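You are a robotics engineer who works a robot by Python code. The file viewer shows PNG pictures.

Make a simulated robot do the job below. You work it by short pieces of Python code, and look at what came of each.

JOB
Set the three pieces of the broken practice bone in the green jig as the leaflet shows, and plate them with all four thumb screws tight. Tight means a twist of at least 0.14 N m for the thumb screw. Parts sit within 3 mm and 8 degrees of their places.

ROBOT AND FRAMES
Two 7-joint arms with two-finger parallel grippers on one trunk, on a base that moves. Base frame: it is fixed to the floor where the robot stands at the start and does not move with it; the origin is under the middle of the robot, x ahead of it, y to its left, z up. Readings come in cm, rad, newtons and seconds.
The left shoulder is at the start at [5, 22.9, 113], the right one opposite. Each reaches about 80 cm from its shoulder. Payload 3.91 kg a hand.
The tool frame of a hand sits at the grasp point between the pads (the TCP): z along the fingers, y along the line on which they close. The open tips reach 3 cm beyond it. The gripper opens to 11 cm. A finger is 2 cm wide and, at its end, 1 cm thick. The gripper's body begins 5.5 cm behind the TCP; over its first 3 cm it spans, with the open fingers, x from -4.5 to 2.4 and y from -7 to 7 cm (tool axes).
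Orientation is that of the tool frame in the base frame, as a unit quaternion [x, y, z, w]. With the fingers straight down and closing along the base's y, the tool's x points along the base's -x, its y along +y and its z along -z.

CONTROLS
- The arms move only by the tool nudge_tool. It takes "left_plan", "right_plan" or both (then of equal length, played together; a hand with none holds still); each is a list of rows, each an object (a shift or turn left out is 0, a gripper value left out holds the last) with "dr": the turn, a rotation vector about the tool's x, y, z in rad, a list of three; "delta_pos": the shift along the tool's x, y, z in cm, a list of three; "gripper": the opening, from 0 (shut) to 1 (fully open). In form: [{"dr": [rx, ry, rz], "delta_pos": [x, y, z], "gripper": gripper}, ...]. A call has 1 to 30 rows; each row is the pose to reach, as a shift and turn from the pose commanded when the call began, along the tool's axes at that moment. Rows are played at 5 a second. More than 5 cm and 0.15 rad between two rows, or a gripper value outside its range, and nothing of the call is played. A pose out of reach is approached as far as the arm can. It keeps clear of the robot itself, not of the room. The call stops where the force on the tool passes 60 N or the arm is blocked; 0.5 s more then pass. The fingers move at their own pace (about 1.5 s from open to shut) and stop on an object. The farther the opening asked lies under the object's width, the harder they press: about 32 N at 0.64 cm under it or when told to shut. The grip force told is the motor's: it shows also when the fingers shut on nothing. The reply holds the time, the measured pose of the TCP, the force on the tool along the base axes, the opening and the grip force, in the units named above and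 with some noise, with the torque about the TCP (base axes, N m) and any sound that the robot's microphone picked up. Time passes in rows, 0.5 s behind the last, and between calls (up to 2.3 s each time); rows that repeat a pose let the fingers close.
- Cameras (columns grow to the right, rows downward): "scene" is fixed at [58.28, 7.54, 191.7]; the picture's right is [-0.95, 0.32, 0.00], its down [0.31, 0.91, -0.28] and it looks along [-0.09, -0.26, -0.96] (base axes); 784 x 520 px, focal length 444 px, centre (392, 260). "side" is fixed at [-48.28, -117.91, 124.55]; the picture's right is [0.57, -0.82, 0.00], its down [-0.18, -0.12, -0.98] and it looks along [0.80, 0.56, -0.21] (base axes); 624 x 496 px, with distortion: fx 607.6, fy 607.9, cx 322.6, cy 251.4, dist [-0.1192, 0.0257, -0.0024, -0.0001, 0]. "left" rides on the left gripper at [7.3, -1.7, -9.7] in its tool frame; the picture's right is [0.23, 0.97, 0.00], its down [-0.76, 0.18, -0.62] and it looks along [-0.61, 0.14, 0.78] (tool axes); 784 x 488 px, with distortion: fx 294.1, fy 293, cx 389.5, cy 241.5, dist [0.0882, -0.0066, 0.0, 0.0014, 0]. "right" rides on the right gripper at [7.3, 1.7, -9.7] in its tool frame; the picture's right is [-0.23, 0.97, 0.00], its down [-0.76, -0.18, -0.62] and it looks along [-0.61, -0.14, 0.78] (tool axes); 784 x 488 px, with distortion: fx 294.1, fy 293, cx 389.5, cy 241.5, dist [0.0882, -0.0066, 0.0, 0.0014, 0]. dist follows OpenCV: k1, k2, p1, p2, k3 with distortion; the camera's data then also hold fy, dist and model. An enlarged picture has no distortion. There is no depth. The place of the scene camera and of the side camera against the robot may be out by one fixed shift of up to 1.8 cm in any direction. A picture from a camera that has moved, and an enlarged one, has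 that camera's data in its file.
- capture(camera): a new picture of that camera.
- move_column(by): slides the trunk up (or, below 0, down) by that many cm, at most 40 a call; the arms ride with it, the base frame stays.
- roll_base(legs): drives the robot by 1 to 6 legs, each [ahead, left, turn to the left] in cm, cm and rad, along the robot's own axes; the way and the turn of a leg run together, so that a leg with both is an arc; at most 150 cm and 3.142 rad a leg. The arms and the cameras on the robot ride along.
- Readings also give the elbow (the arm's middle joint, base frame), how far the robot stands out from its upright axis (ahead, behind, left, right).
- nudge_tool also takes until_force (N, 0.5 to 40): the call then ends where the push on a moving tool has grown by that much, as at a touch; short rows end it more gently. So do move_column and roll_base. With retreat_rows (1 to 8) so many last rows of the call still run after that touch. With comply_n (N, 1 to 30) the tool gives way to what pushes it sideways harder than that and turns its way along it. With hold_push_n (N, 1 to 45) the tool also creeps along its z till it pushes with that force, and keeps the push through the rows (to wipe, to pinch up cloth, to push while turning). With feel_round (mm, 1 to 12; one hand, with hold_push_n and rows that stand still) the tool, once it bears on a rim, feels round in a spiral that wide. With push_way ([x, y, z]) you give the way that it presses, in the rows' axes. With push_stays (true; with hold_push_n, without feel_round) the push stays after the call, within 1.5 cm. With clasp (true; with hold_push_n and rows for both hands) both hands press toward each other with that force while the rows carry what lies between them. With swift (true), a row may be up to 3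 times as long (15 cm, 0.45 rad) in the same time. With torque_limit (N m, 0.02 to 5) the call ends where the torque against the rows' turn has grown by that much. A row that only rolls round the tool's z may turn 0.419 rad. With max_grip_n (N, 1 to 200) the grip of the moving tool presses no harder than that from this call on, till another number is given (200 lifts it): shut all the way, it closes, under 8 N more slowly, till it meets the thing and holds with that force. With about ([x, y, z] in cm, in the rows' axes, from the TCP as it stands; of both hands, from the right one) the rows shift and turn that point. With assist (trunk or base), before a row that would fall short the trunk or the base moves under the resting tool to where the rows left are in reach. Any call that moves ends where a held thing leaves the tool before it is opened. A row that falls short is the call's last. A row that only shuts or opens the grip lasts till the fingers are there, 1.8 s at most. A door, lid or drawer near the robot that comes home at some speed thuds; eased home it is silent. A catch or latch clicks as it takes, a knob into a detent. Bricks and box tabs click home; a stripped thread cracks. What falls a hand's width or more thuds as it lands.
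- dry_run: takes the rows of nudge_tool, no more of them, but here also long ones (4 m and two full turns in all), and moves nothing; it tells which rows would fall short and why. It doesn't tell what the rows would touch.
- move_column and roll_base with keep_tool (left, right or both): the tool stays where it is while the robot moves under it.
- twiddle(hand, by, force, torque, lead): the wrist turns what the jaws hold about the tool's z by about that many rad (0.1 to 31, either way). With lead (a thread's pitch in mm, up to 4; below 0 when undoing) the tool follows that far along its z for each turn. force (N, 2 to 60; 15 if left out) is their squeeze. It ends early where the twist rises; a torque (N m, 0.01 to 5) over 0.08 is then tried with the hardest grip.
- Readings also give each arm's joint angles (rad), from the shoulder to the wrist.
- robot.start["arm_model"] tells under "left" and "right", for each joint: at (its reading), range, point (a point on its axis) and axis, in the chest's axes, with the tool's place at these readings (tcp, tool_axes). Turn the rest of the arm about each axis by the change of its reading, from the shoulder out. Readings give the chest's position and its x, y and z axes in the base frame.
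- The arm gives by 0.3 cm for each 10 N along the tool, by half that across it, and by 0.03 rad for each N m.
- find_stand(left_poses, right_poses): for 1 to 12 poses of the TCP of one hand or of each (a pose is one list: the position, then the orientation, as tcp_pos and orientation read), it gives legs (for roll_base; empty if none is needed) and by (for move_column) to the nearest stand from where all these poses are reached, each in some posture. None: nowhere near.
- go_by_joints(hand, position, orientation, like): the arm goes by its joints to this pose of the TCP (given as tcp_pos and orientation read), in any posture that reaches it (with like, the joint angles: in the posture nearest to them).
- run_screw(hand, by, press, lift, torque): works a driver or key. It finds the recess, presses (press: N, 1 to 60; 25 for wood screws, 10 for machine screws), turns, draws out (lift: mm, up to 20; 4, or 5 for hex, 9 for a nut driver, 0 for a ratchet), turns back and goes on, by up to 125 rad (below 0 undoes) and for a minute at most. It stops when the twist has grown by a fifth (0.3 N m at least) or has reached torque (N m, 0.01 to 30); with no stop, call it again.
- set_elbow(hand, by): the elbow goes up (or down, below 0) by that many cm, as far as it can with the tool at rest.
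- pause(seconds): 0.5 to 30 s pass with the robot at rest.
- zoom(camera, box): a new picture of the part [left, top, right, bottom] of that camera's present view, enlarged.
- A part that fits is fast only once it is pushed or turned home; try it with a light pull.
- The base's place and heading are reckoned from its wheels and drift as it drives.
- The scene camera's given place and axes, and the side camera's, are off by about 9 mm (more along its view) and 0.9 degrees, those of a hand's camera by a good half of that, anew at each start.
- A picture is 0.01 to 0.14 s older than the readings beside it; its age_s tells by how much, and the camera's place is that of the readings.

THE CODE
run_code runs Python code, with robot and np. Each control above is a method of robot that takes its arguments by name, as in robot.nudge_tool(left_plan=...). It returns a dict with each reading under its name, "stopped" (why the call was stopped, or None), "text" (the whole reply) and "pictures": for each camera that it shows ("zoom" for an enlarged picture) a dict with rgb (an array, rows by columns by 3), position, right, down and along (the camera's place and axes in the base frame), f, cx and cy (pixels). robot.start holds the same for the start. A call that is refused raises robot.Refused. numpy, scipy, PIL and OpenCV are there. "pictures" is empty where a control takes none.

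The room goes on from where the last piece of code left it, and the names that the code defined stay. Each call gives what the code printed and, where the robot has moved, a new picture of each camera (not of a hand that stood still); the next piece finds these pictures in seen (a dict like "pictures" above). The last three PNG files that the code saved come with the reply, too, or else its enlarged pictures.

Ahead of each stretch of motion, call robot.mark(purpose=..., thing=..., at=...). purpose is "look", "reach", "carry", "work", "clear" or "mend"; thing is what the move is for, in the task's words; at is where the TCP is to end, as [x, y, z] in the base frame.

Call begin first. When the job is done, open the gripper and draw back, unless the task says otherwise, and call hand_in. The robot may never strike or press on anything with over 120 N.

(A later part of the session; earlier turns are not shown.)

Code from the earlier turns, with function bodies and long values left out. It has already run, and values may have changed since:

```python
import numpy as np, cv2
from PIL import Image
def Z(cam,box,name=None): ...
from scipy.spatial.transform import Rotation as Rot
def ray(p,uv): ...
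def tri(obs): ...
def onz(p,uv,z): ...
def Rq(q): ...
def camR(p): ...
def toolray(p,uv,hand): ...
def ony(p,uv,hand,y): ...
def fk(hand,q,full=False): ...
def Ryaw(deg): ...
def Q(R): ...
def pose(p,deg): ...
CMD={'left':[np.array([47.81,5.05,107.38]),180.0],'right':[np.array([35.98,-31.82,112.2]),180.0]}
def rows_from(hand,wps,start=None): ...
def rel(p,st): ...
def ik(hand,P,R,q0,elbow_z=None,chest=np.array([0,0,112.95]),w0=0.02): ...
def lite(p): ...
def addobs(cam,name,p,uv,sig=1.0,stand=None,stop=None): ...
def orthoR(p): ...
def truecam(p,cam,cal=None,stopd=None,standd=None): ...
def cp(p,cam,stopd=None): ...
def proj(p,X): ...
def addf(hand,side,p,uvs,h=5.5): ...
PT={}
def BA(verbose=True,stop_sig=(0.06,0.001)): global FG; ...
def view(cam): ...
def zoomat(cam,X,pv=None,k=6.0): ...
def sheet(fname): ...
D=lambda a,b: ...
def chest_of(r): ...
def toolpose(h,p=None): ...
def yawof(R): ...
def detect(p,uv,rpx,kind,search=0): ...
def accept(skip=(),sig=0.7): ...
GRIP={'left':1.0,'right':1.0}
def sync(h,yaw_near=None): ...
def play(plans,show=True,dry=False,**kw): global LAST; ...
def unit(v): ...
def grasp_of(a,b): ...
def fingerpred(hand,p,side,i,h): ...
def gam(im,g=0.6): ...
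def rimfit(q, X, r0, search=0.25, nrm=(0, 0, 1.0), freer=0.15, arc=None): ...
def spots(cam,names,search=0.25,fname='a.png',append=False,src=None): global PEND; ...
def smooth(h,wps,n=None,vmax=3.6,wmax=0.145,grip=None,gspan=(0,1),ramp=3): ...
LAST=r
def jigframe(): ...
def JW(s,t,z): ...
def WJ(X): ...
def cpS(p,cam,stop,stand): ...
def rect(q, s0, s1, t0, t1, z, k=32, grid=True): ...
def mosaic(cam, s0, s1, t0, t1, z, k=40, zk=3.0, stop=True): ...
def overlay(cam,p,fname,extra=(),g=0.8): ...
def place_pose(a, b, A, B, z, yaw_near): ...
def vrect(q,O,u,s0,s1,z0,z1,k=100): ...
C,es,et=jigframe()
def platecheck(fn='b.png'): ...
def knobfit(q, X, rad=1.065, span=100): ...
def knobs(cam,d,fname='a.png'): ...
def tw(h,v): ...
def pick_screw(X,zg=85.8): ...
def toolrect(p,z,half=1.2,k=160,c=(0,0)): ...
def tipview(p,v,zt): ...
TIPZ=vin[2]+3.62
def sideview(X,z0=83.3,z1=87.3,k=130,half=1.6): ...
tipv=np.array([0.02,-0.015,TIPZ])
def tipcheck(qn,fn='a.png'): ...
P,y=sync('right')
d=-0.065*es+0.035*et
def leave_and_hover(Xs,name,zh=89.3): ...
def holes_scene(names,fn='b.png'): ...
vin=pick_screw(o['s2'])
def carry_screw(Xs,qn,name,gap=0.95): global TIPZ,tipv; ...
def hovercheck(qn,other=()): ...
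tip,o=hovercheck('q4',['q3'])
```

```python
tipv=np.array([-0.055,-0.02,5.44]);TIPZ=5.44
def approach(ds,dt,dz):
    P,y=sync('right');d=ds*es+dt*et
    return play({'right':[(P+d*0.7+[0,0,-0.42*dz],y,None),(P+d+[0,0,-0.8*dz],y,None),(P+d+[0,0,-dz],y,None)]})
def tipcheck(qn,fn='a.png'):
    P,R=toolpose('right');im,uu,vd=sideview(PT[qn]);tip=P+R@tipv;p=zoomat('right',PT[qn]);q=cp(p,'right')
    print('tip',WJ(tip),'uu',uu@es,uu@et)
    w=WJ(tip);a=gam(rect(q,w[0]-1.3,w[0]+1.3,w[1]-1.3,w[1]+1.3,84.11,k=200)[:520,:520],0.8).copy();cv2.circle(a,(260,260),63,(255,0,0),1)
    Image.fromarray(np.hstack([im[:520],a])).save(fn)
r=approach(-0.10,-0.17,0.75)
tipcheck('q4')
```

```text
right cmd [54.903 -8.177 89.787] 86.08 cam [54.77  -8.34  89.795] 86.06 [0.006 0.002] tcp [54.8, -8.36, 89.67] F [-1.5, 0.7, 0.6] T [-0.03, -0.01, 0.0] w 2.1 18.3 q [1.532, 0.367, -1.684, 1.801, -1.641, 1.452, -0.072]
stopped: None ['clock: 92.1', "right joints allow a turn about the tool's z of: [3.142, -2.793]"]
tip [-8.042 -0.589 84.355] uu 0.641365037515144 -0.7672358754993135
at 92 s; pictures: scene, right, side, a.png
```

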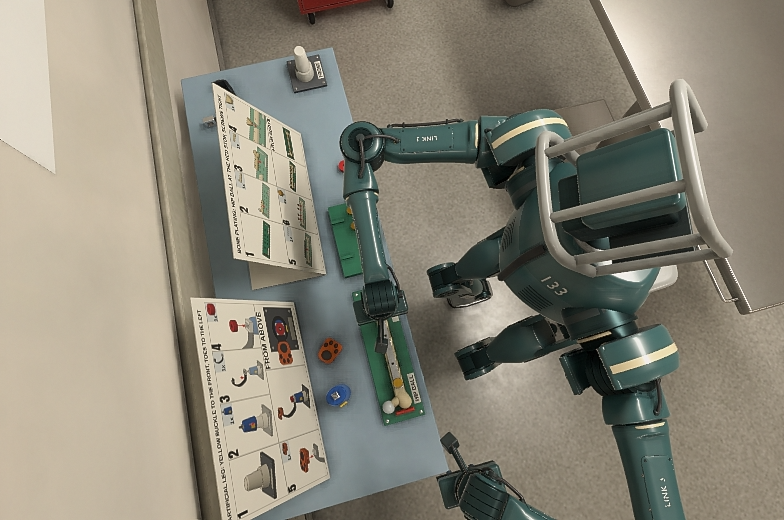

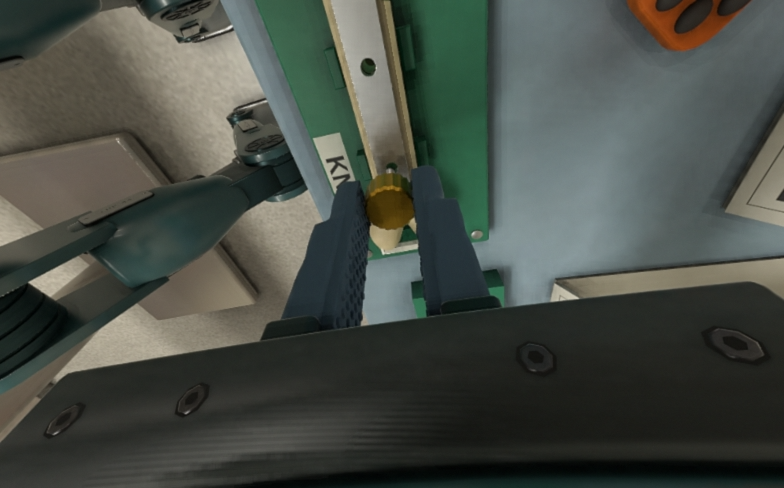

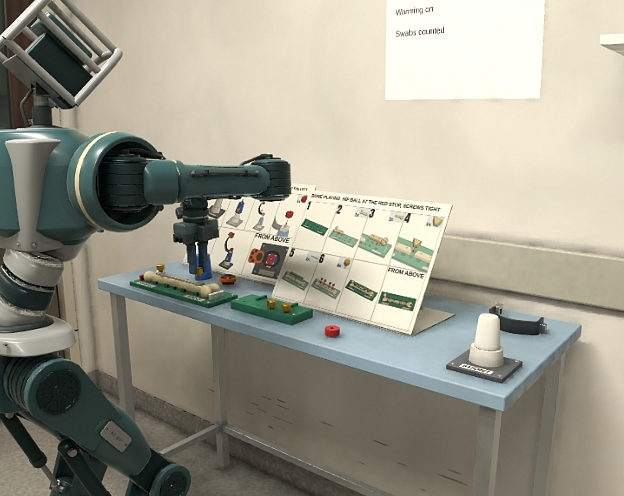

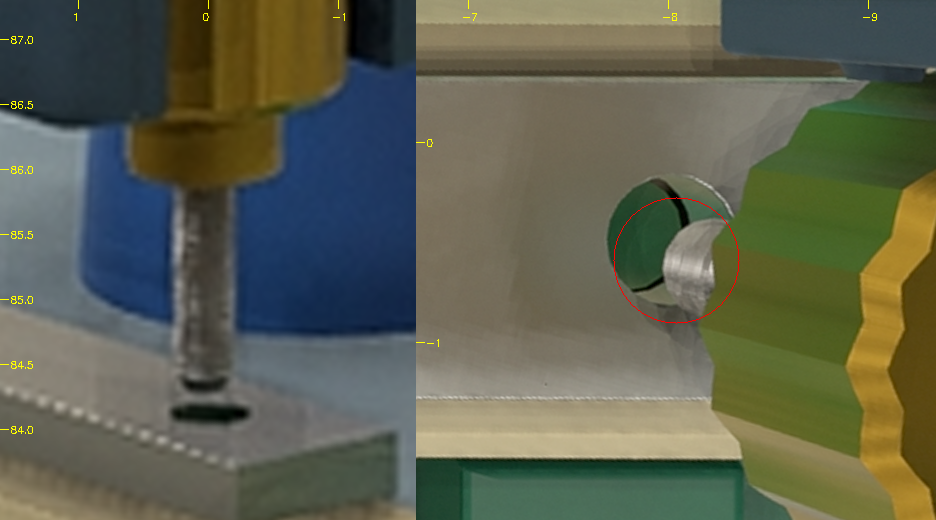

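```python
def insert(ds,dt):
    P,y=sync('right');d=ds*es+dt*et
    return play({'right':[(P+d+[0,0,-z],y,None) for z in (0.08,0.25,0.5,0.8,1.1,1.4,1.6,1.8,2.0)]},until_force=3)
r=insert(0.02,0.06)
tipcheck('q4')
```

```text
right cmd [54.831 -8.324 87.795] 86.06 cam [54.976 -8.145 88.232] 86.08 [0.005 0.002] tcp [54.87, -8.29, 88.14] F [-0.4, 0.0, 0.5] T [0.03, 0.04, -0.01] w 2.1 19.1 q [1.504, 0.361, -1.703, 1.785, -1.67, 1.429, -0.077]
stopped: stopped in row 9 (right hand): the force on the tool changed by as much as was asked; the commanded pose now lies on the row's line, as far along as the tool got ['clock: 94.5', "right joints allow a turn about the tool's z of: [3.316, -2.793]", "stopped in row 9 (right hand): the force on the tool changed by as much as was asked; the commanded pose now lies on the row's line, as far along as the tool got"]
tip [-7.831 -0.4   82.792] uu 0.641365037515144 -0.7672358754993135
at 95 s; pictures: scene, right, side, a.png
```

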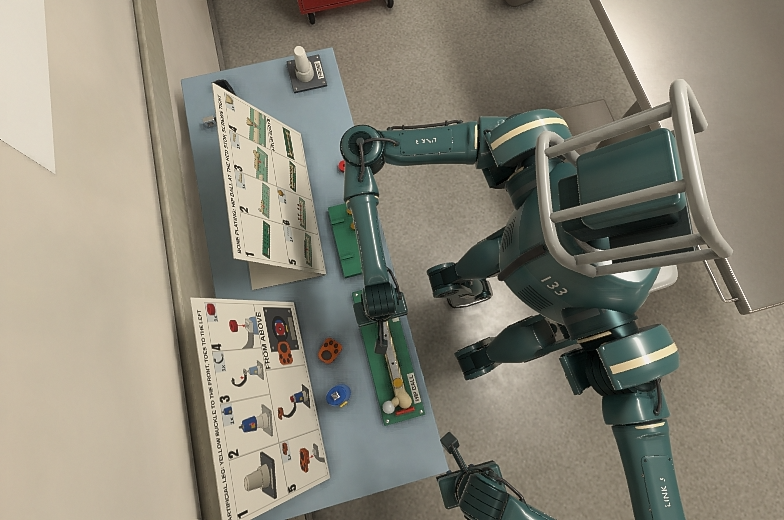

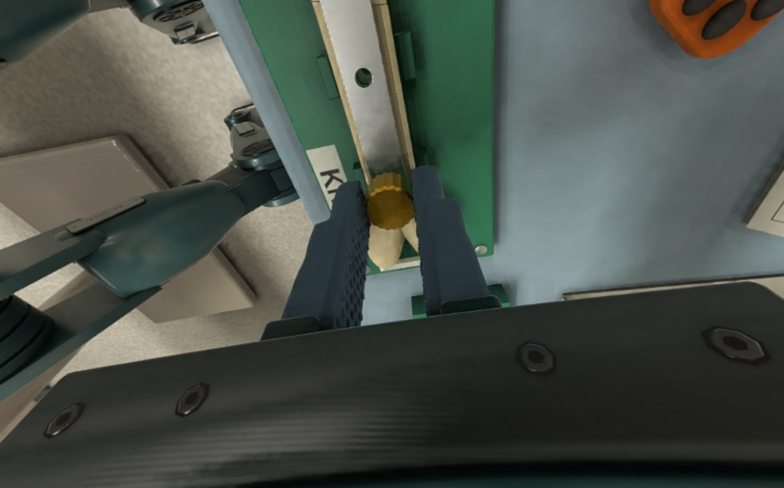

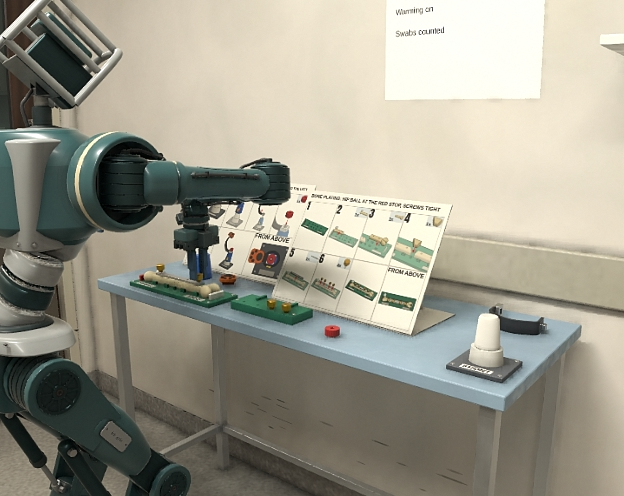

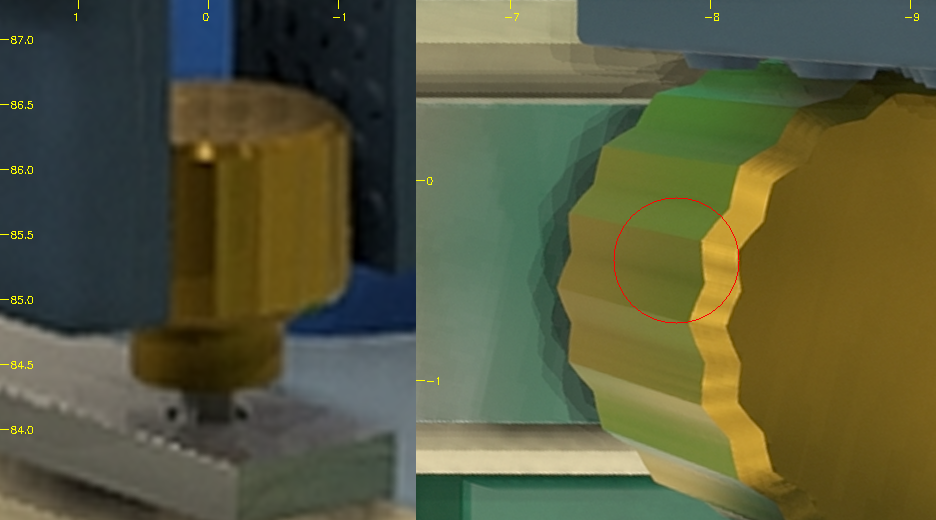

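```python
r=leave_and_hover(PT['s3']+[0.15,0,0],'third thumb screw')
holes_scene(['q2','q3'])
o=knobs('right',{n:PT[n] for n in ['s3','s4']});print(o,np.linalg.norm(o['s4']-o['s3']))
```

```text
right cmd [ 53.82 -33.06  89.3 ] 86.1 cam [ 53.6   -33.136  89.182] 85.64 [0.008 0.001] tcp [53.6, -33.21, 89.06] F [-0.1, 0.2, -0.1] T [0.0, -0.03, -0.02] w 3.37 0.1 q [1.517, 1.131, -1.7, 2.04, -1.677, 1.415, -0.585]
stopped: None ['clock: 99.0', "right joints allow a turn about the tool's z of: [3.491, -2.269]"]
{'q2': array([ 3.305, -0.494, 84.11 ]), 'q3': array([-3.491, -0.519, 84.11 ])}
{'s3': array([ 53.746, -33.058,  83.95 ]), 's4': array([ 53.437, -37.551,  83.95 ])} 4.503379707659317
at 99 s; pictures: scene, right, side, b.png, a.png
```

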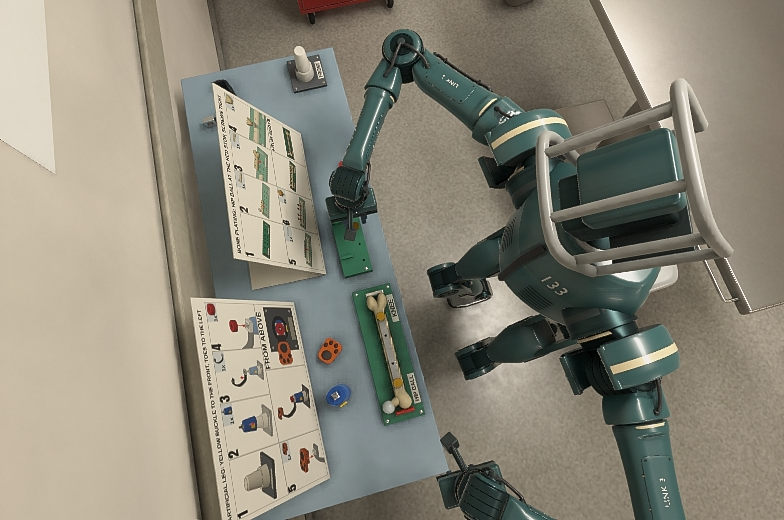

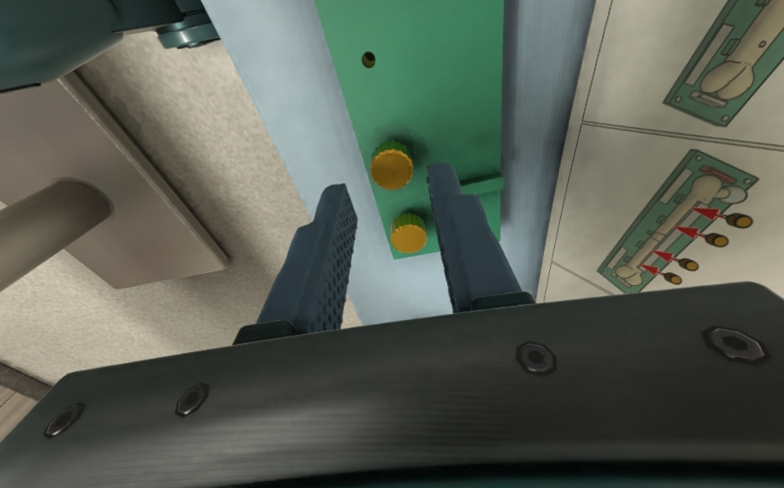

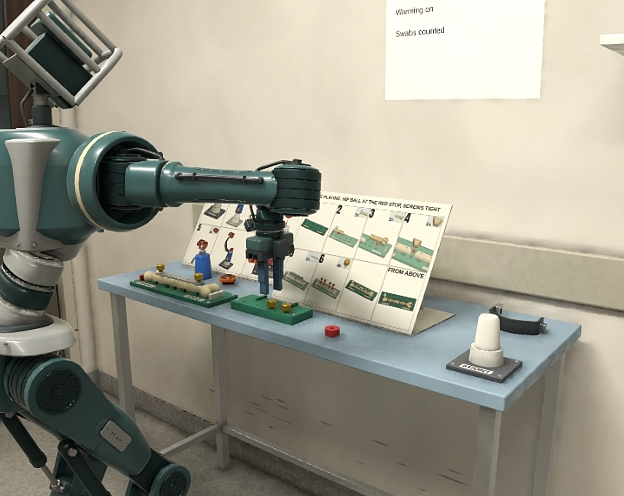

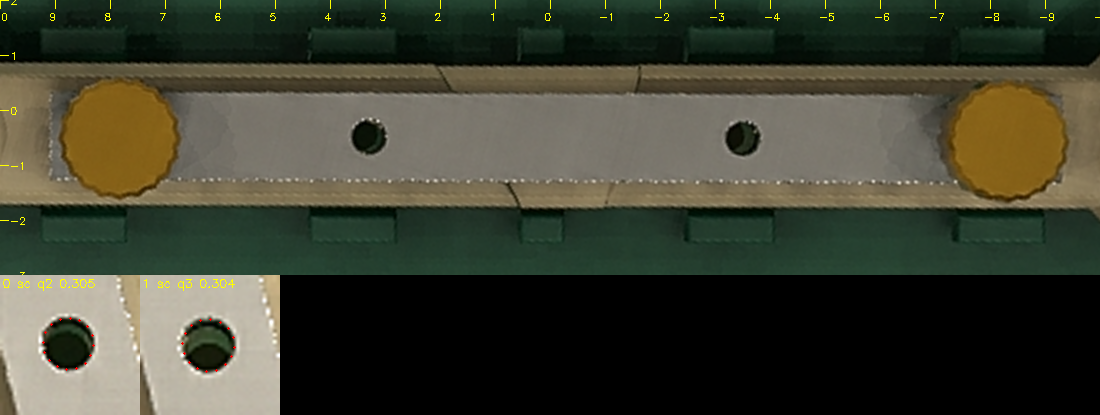

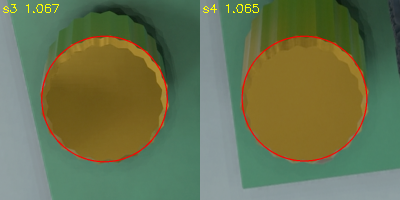

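```python
print(Rq(LAST['right_orientation'])[:,2])
TILT={'left':None,'right':None}
def rows_from(hand,wps,start=None):
    P0,y0=start if start is not None else CMD[hand]
    R0=Ryaw(y0);rows=[];n=len(wps)
    for i,w in enumerate(wps):
        p,y=np.array(w[0],float),w[1];dr=np.array([0.,0.,-np.radians(y-y0)])
        if TILT[hand] is not None and abs(dr[2])<2.5:
            u=np.clip((i+1-n*0.3)/(n*0.4),0,1);dr=Rot.from_matrix(R0.T@Rot.from_rotvec(TILT[hand]*u).as_matrix()@Ryaw(y)).as_rotvec()
        row={'delta_pos':[float(v) for v in R0.T@(p-P0)],'dr':[float(v) for v in dr]}
        if len(w)>2 and w[2] is not None: row['gripper']=float(w[2])
        rows.append(row)
    return rows
def pick_screw(X,zg=85.8):
    P,y=sync('right');G=np.r_[X[:2],zg]
    pr_=[(np.r_[G[:2],z],y,0.31) for z in (P[2]-0.7,P[2]-1.9,zg+0.6,zg+0.1,zg)]+[(G,y,0.0)]
    r=play({'right':pr_},max_grip_n=20)
    P,R=toolpose('right');z=0.5*(P[2]+r['right_tcp_pos'][2]);z=0.6*z+0.4*(zg-0.08)
    o=knobs('right',{'held':np.r_[P[:2],83.95+P[2]-z]});v=R.T@(o['held']-P);print('in hand',v)
    return v
vin=pick_screw(o['s3'])
TILT['right']=np.array([-0.001,0.0055,0])
r=carry_screw(PT['s3']+[0.07,0,0],'q2','third thumb screw to the inner hip-side hole')
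TILT['right']=None
tip,o=hovercheck('q2',['q3'])
print(np.linalg.norm(o['q2']-o['q3']),tipv)
```

```text
[ 0.01   0.004 -1.   ]
right cmd [ 53.746 -33.058  85.8  ] 85.64 cam [ 53.755 -33.044  85.774] 85.69 [0.008 0.004] tcp [53.69, -33.24, 85.75] F [-0.4, 0.7, -0.8] T [-0.02, -0.04, 0.0] w 2.07 18.2 q [1.449, 1.108, -1.726, 2.007, -1.738, 1.347, -0.583]
stopped: None ['clock: 101.1', "right joints allow a turn about the tool's z of: [3.491, -2.443]"]
in hand [ 0.083 -0.03   1.795]
right cmd [55.581  2.875 90.475] 86.1 cam [55.618  2.994 90.614] 86.21 [-0.     0.004] tcp [55.47, 2.79, 90.58] F [0.0, -0.1, -0.6] T [0.02, -0.05, 0.0] w 2.07 18.6 q [1.541, 0.007, -1.67, 1.468, -1.59, 1.466, -0.052]
stopped: None ['clock: 105.5', "right joints allow a turn about the tool's z of: [3.142, -2.793]"]
{'q2': array([0.059, 0.138, 0.   ]), 'q3': array([0.037, 0.136, 0.   ])}
tip-hole [ 0.076 -0.193  1.089] along uu 0.19932149444715552 uu 0.6062931921534679 -0.7952411993529751
6.818421337226931 [ 0.053 -0.03   5.415]
at 105 s; pictures: scene, right, side, b.png, a.png
```

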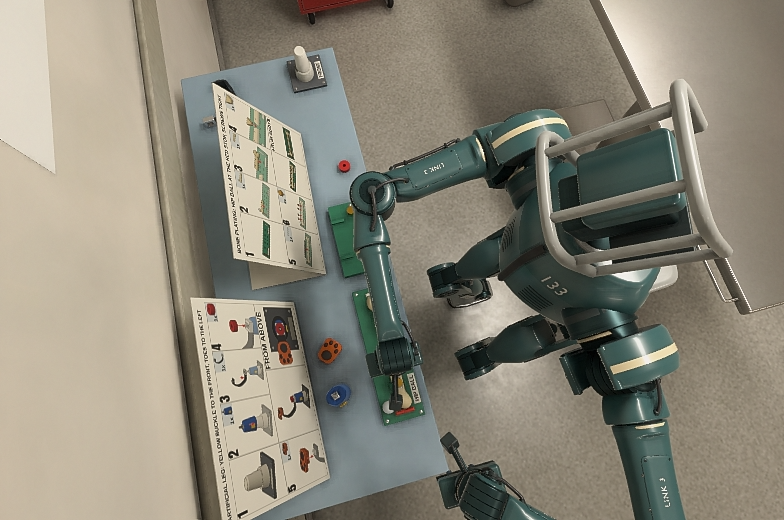

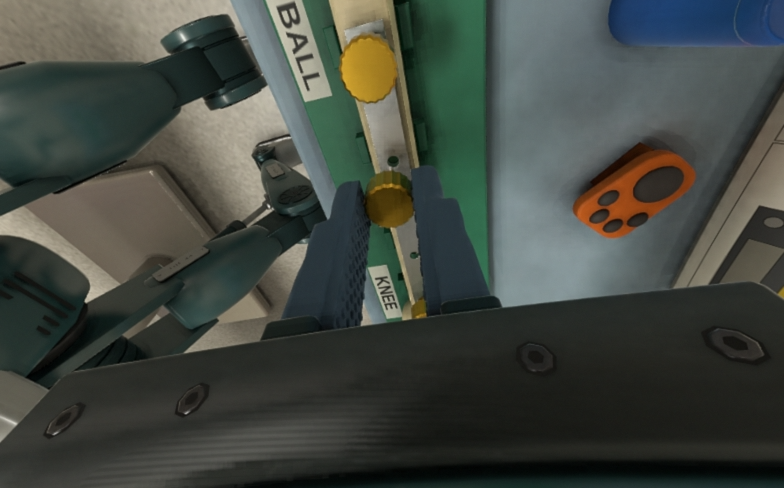

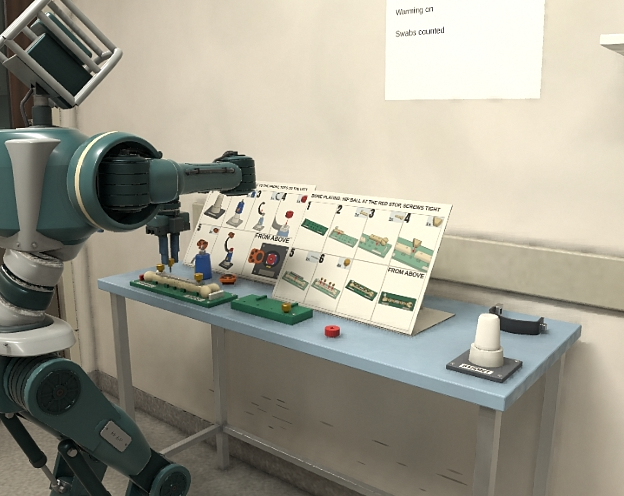

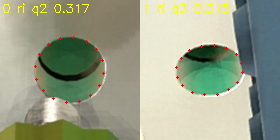

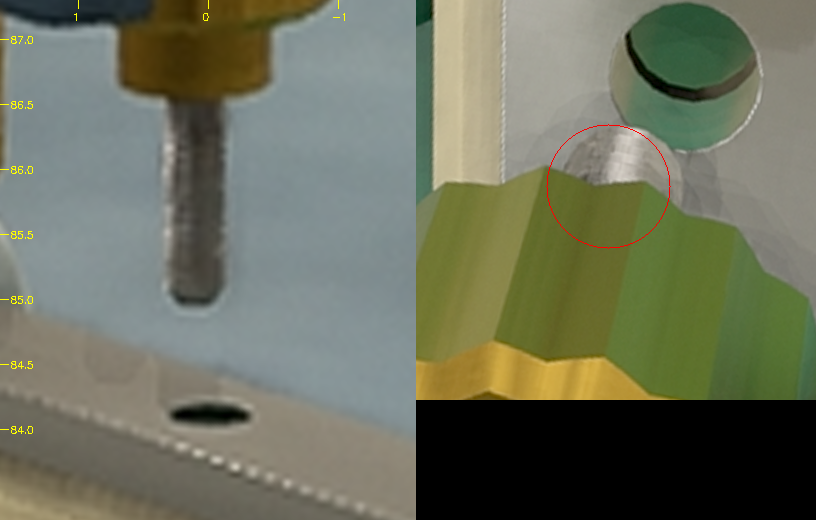

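```python
tipv=np.array([-0.03,0.005,5.56]);TIPZ=5.56
r=approach(0.015,0.15,0.65)
tipcheck('q2')
```

```text
right cmd [55.769  2.999 89.964] 86.21 cam [55.667  2.842 89.947] 86.13 [-0.001  0.002] tcp [55.61, 2.76, 89.82] F [0.6, -0.3, -0.7] T [-0.01, 0.0, -0.02] w 2.07 17.9 q [1.531, 0.007, -1.679, 1.461, -1.599, 1.456, -0.058]
stopped: None ['clock: 106.4', "right joints allow a turn about the tool's z of: [3.142, -2.793]"]
tip [ 3.2   -0.46  84.387] uu 0.6062931921534679 -0.7952411993529751
at 106 s; pictures: scene, right, side, a.png
```

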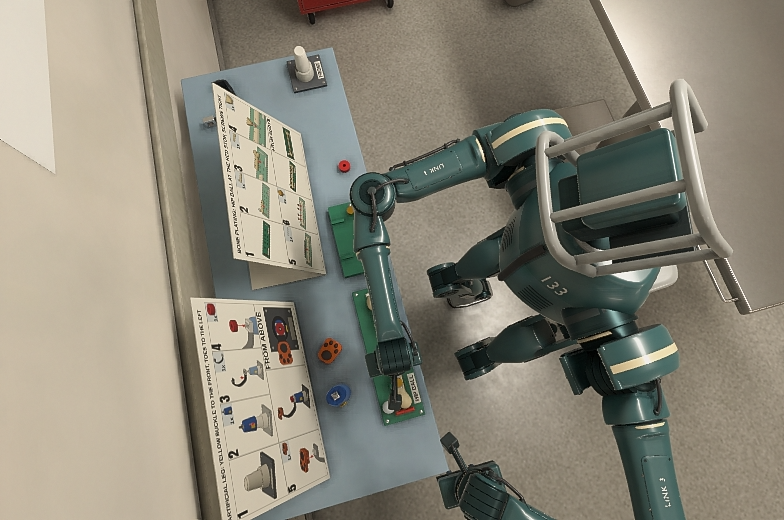

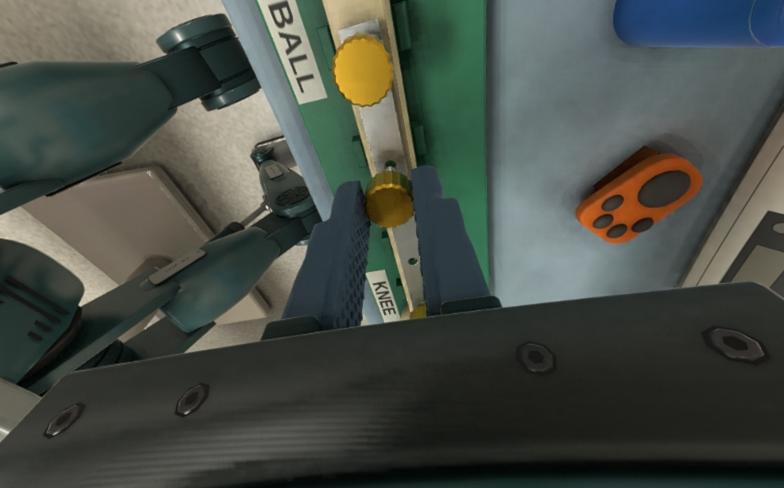

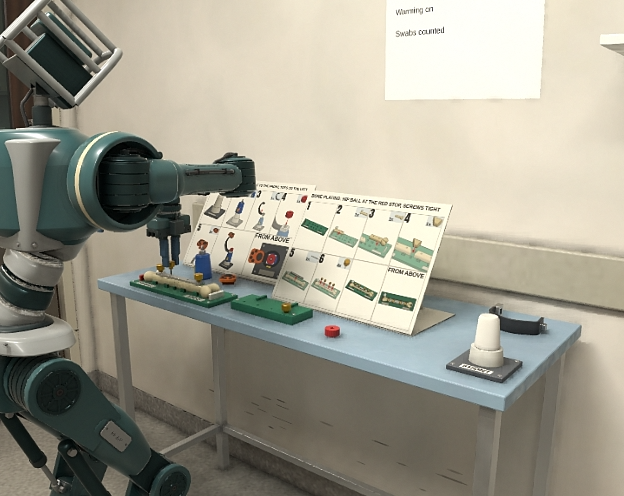

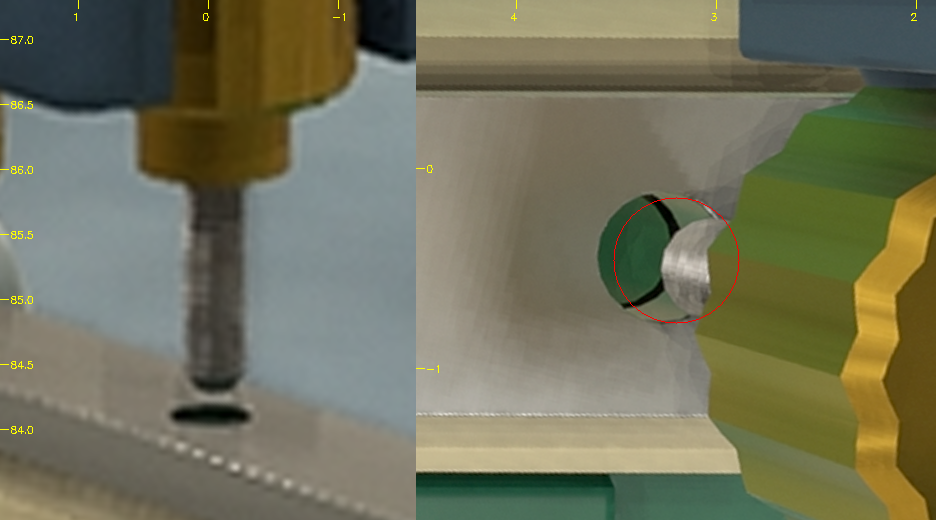

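```python
r=insert(0.05,0.0)
tipcheck('q2')
```

```text
right cmd [55.67   2.892 87.947] 86.13 cam [55.728  2.909 88.344] 86.09 [-0.002  0.003] tcp [55.69, 2.88, 88.18] F [0.2, -0.4, -0.6] T [0.02, 0.03, -0.03] w 2.07 18.3 q [1.504, 0.0, -1.7, 1.447, -1.62, 1.431, -0.059]
stopped: stopped in row 9 (right hand): the force on the tool changed by as much as was asked; the commanded pose now lies on the row's line, as far along as the tool got ['clock: 108.7', "right joints allow a turn about the tool's z of: [3.316, -2.793]", "stopped in row 9 (right hand): the force on the tool changed by as much as was asked; the commanded pose now lies on the row's line, as far along as the tool got"]
tip [ 3.275 -0.407 82.784] uu 0.6062931921534679 -0.7952411993529751
at 109 s; pictures: scene, right, side, a.png
```

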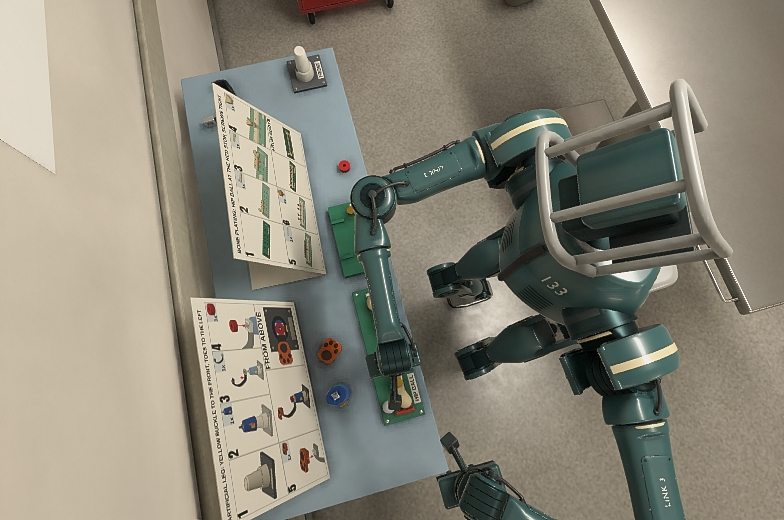

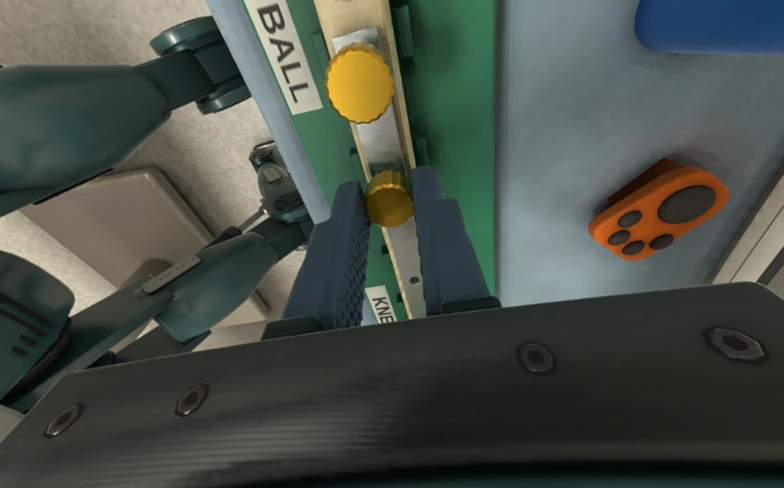

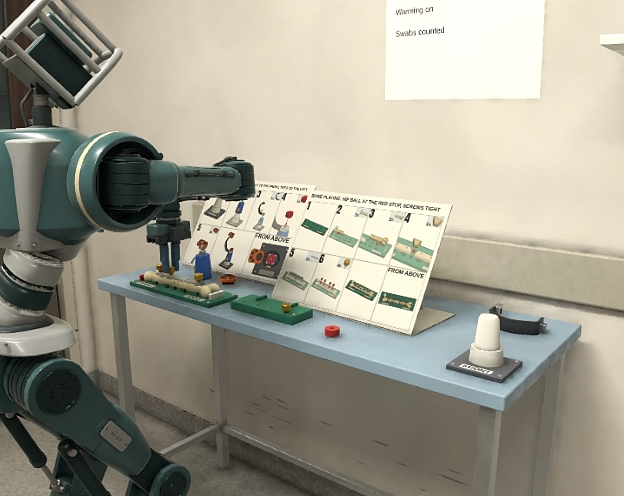

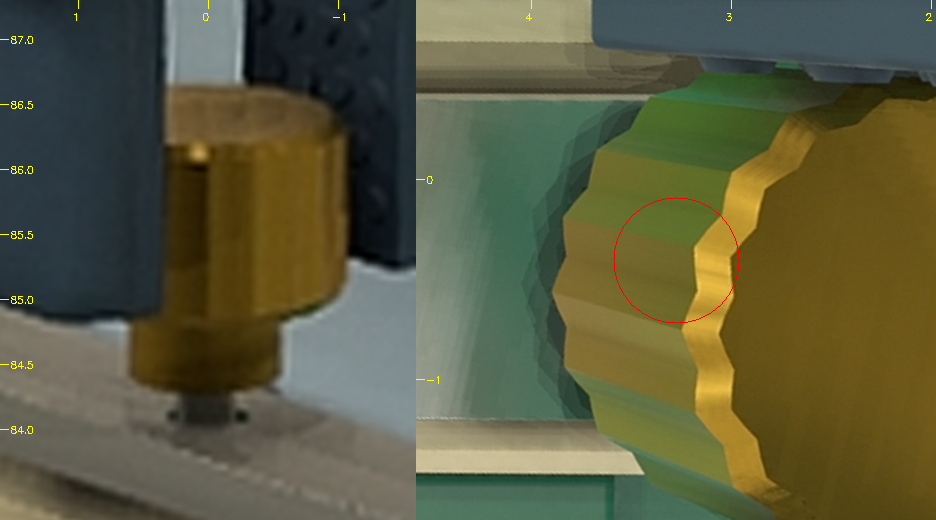

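```python
r=leave_and_hover(PT['s4']+[0.2,0.05,0],'fourth thumb screw')
holes_scene(['q3'])
o2=spots('right',['r2'],fname='c.png');print(o2['r2']-PT['r2'])
o=knobs('right',{n:PT[n] for n in ['s4']});print(o)
```

```text
right cmd [ 53.56 -37.51  89.3 ] 86.1 cam [ 53.622 -37.485  89.307] 86.32 [-0.002 -0.003] tcp [53.48, -37.56, 89.24] F [-0.3, -0.4, 0.5] T [0.01, 0.0, 0.0] w 3.37 0.1 q [1.506, 1.229, -1.691, 2.002, -1.667, 1.419, -0.737]
stopped: None ['clock: 113.9', "right joints allow a turn about the tool's z of: [3.665, -2.269]"]
{'q3': array([-3.523, -0.533, 84.11 ])}
[ 0.152 -0.045  0.   ]
{'s4': array([ 53.555, -37.566,  83.95 ])}
at 114 s; pictures: scene, right, side, b.png, c.png, a.png
```

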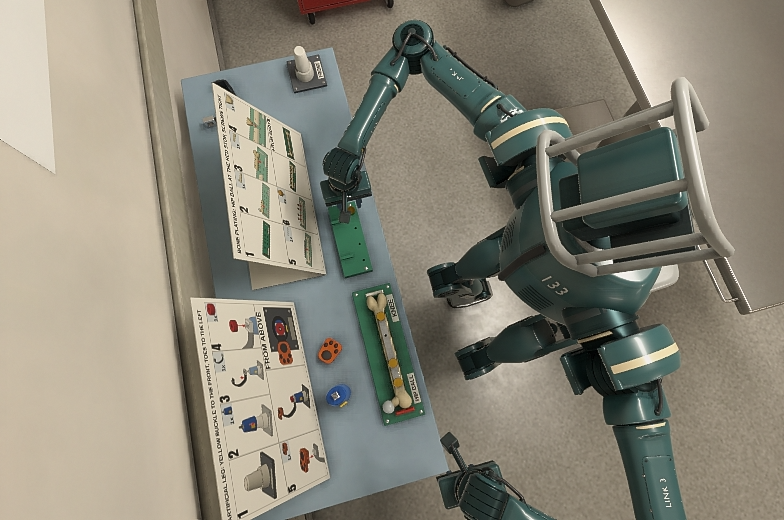

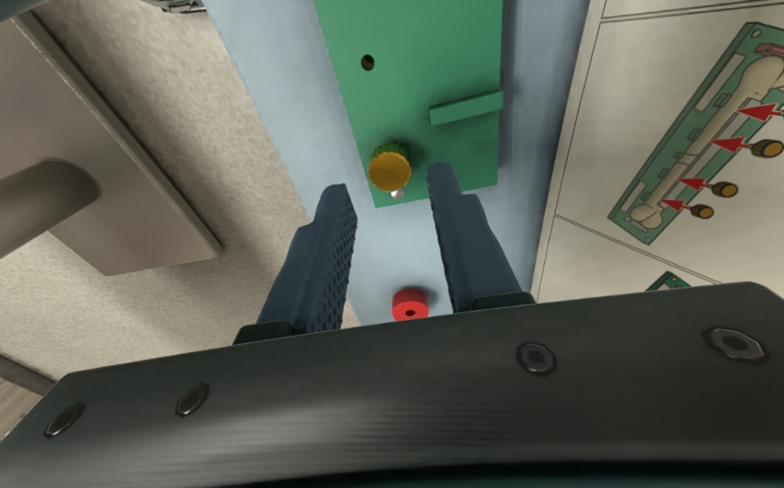

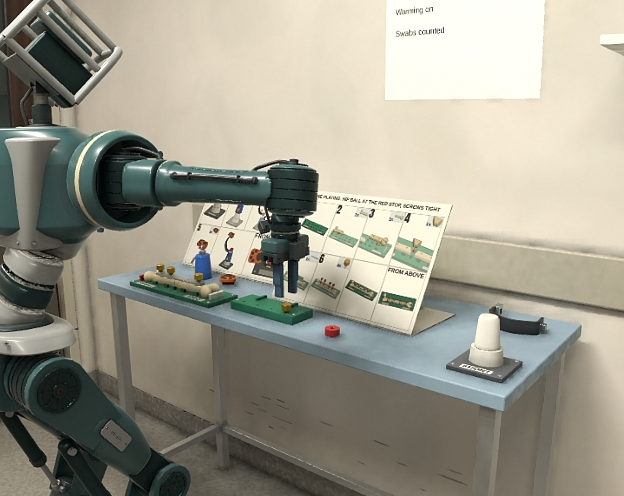

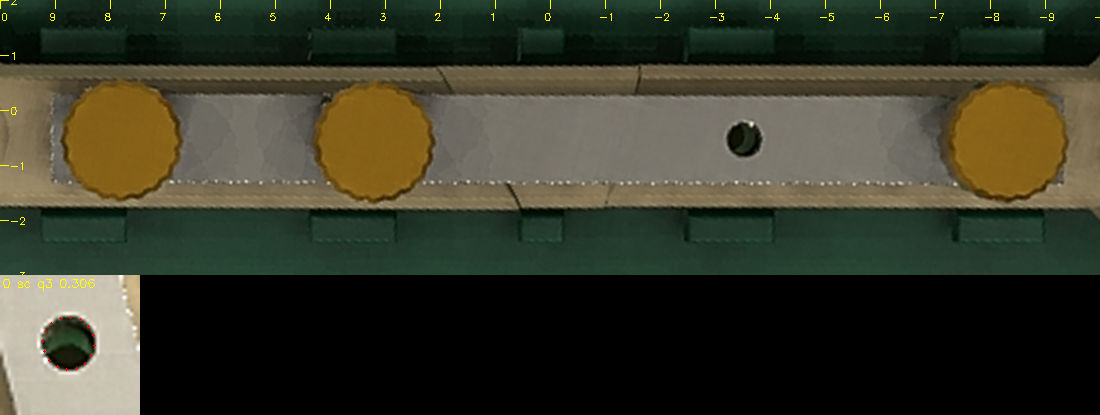

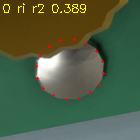

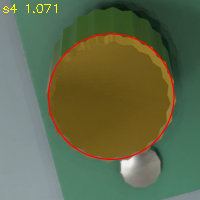

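```python
vin=pick_screw(o['s4'],zg=85.75)
r=carry_screw(PT['s4']+[0.07,0,0],'q3','fourth thumb screw to the inner knee-side hole')
tip,o=hovercheck('q3')
print(tipv)
```

```text
right cmd [ 53.555 -37.566  85.75 ] 86.32 cam [ 53.511 -37.344  85.776] 86.34 [-0.004 -0.004] tcp [53.45, -37.53, 85.64] F [1.7, 0.6, 0.3] T [0.01, -0.01, -0.03] w 2.06 18.7 q [1.433, 1.208, -1.719, 1.972, -1.728, 1.339, -0.731]
stopped: None ['clock: 116.1', "right joints allow a turn about the tool's z of: [3.665, -2.269]"]
in hand [-0.118 -0.031  1.743]
right cmd [55.099 -3.735 90.423] 86.1 cam [55.243 -3.817 90.379] 85.73 [-0.002  0.001] tcp [55.36, -3.86, 90.14] F [0.4, -1.1, -0.7] T [0.01, 0.01, -0.03] w 2.06 18.8 q [1.534, 0.223, -1.676, 1.676, -1.616, 1.459, -0.051]
stopped: None ['clock: 120.3', "right joints allow a turn about the tool's z of: [2.967, -2.793]"]
{'q3': array([-0.043,  0.047,  0.   ])}
tip-hole [-0.031  0.012  0.905] along uu -0.02873563516641432 uu 0.6270915027625229 -0.7789455996172268
[-0.148 -0.031  5.363]
at 120 s; pictures: scene, right, side, b.png, a.png
```

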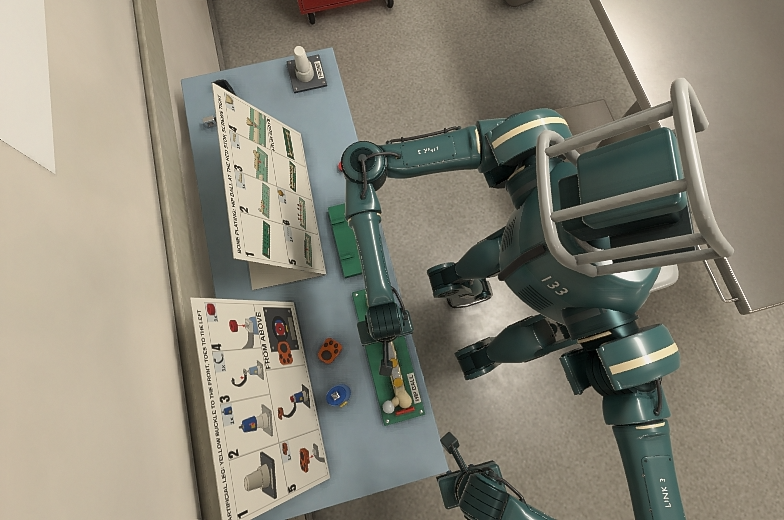

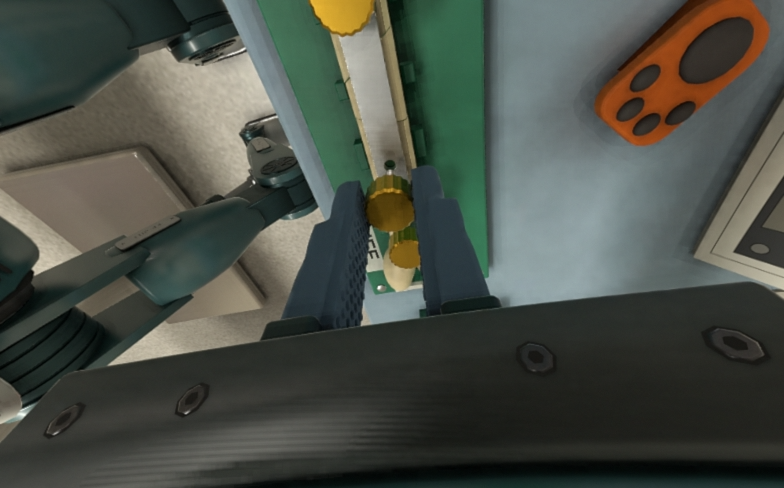

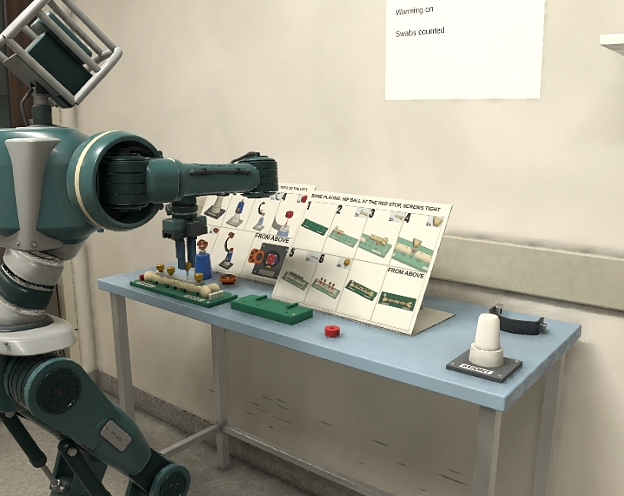

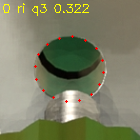

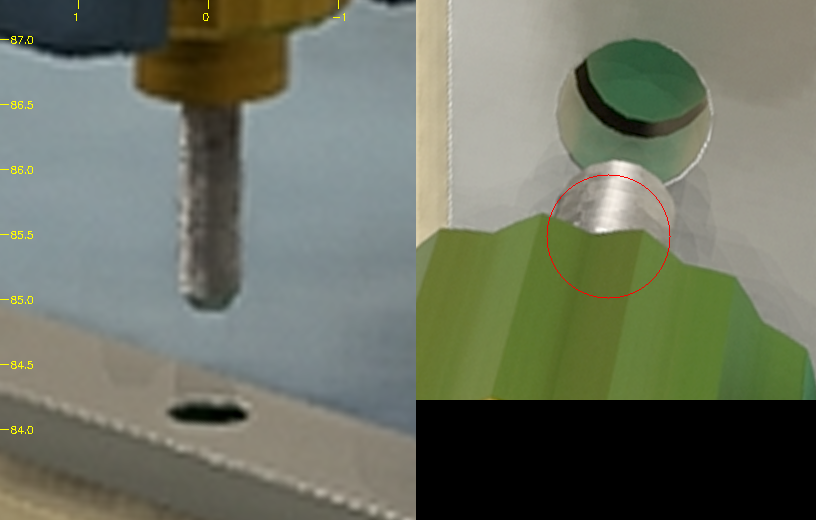

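```python
tipv=np.array([-0.12,-0.01,5.38]);TIPZ=5.38
P,y=sync('right');d=0.01*es-0.025*et
r=play({'right':[(P+d+[0,0,-z],y,None) for z in (0.3,0.6,0.85,1.1,1.4,1.7,2.0,2.25,2.45,2.65)]},until_force=3)
tipcheck('q3')
P,R=toolpose('right')
o=knobs('right',{'held':np.r_[P[:2],P[2]-1.76]},fname='b.png');print(R.T@(o['held']-P))
```

```text
right cmd [55.219 -3.805 87.729] 85.73 cam [55.23  -3.721 88.001] 85.8 [0.    0.003] tcp [55.15, -3.76, 87.92] F [1.0, 0.3, 0.3] T [0.03, -0.01, 0.02] w 2.06 19.0 q [1.499, 0.216, -1.703, 1.663, -1.655, 1.428, -0.052]
stopped: stopped in row 10 (right hand): the force on the tool changed by as much as was asked; the commanded pose now lies on the row's line, as far along as the tool got ['clock: 123.0', "right joints allow a turn about the tool's z of: [3.142, -2.793]", "stopped in row 10 (right hand): the force on the tool changed by as much as was asked; the commanded pose now lies on the row's line, as far along as the tool got"]
tip [-3.465 -0.463 82.621] uu 0.6270915027625229 -0.7789455996172268
[-0.163 -0.021  1.76 ]
at 123 s; pictures: scene, right, side, a.png, b.png
```

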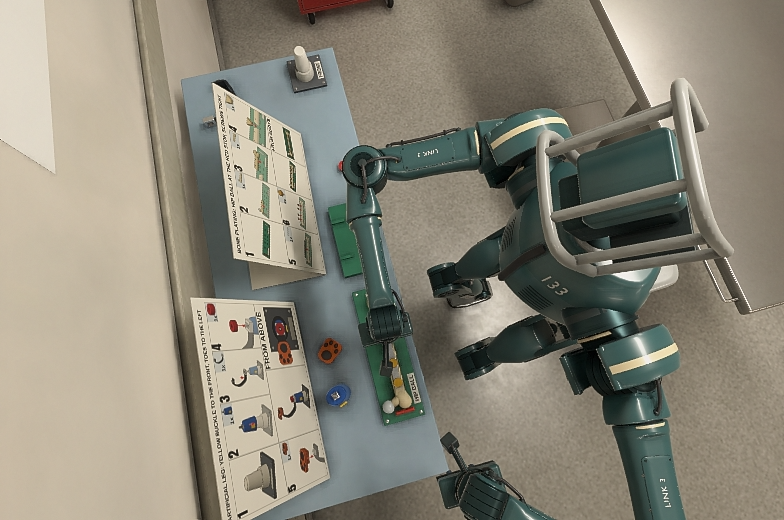

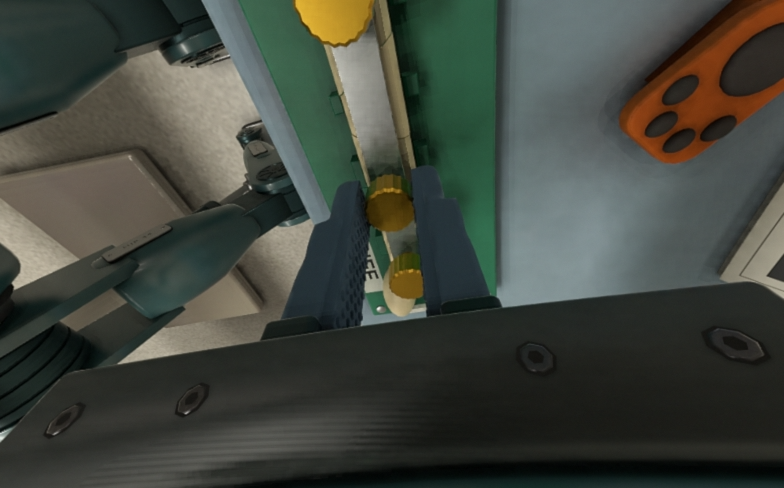

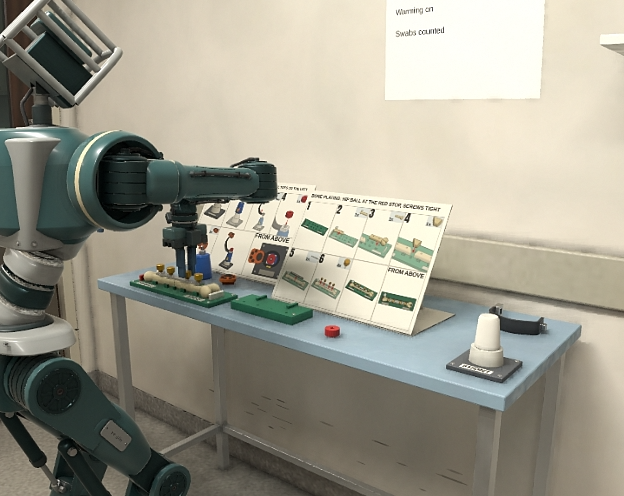

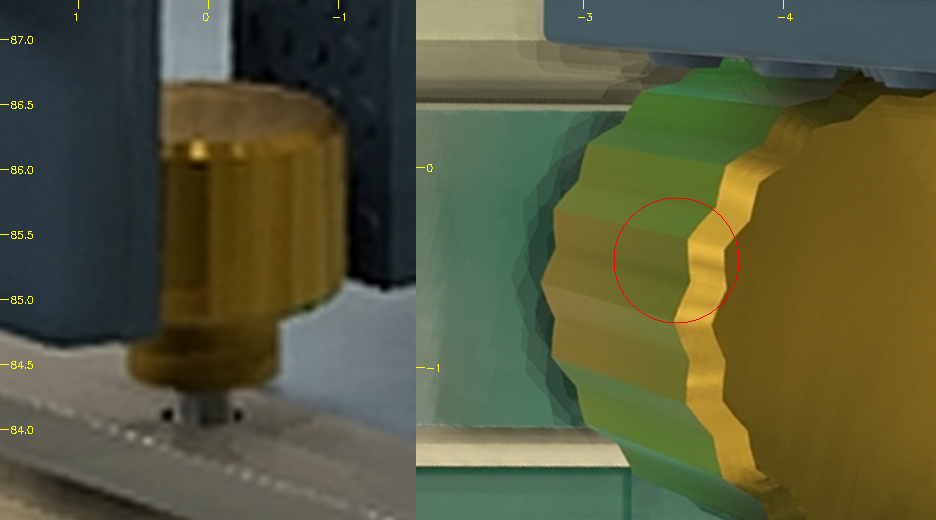

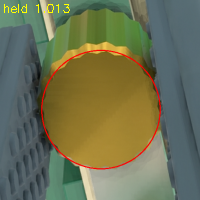

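```python
P,y=sync('right')
robot.mark(purpose='work',thing='tighten the inner knee-side thumb screw',at=[float(v) for v in P-[0,0.1,0.3]])
d=-0.12*es+np.array([0,0,0.05])
r=play({'right':[(P,y,0.26),(P+d,y,0.26),(P+d,y,0.26)]},max_grip_n=200)
def ecc(zk,fname='b.png'):
    P,R=toolpose('right');p=zoomat('right',np.r_[P[:2],zk],k=5);z=P[2]-zk
    im=toolrect(p,z,half=1.5,k=150);cv2.circle(im,(225,225),int(1.065*150),(255,0,0),1);Image.fromarray(im).save(fname);print('rim z in tool',z)
ecc(86.31)
```

```text
right cmd [55.222 -3.841 88.051] 85.8 cam [55.206 -3.872 88.282] 85.82 [-0.001  0.003] tcp [55.12, -4.0, 88.09] F [-0.7, 0.9, -0.1] T [-0.01, -0.01, 0.01] w 2.87 0.1 q [1.501, 0.223, -1.703, 1.672, -1.655, 1.428, -0.051]
stopped: None ['clock: 124.0', "right joints allow a turn about the tool's z of: [3.142, -2.793]"]
rim z in tool 1.972499140352923
at 124 s; pictures: scene, right, side, b.png
```

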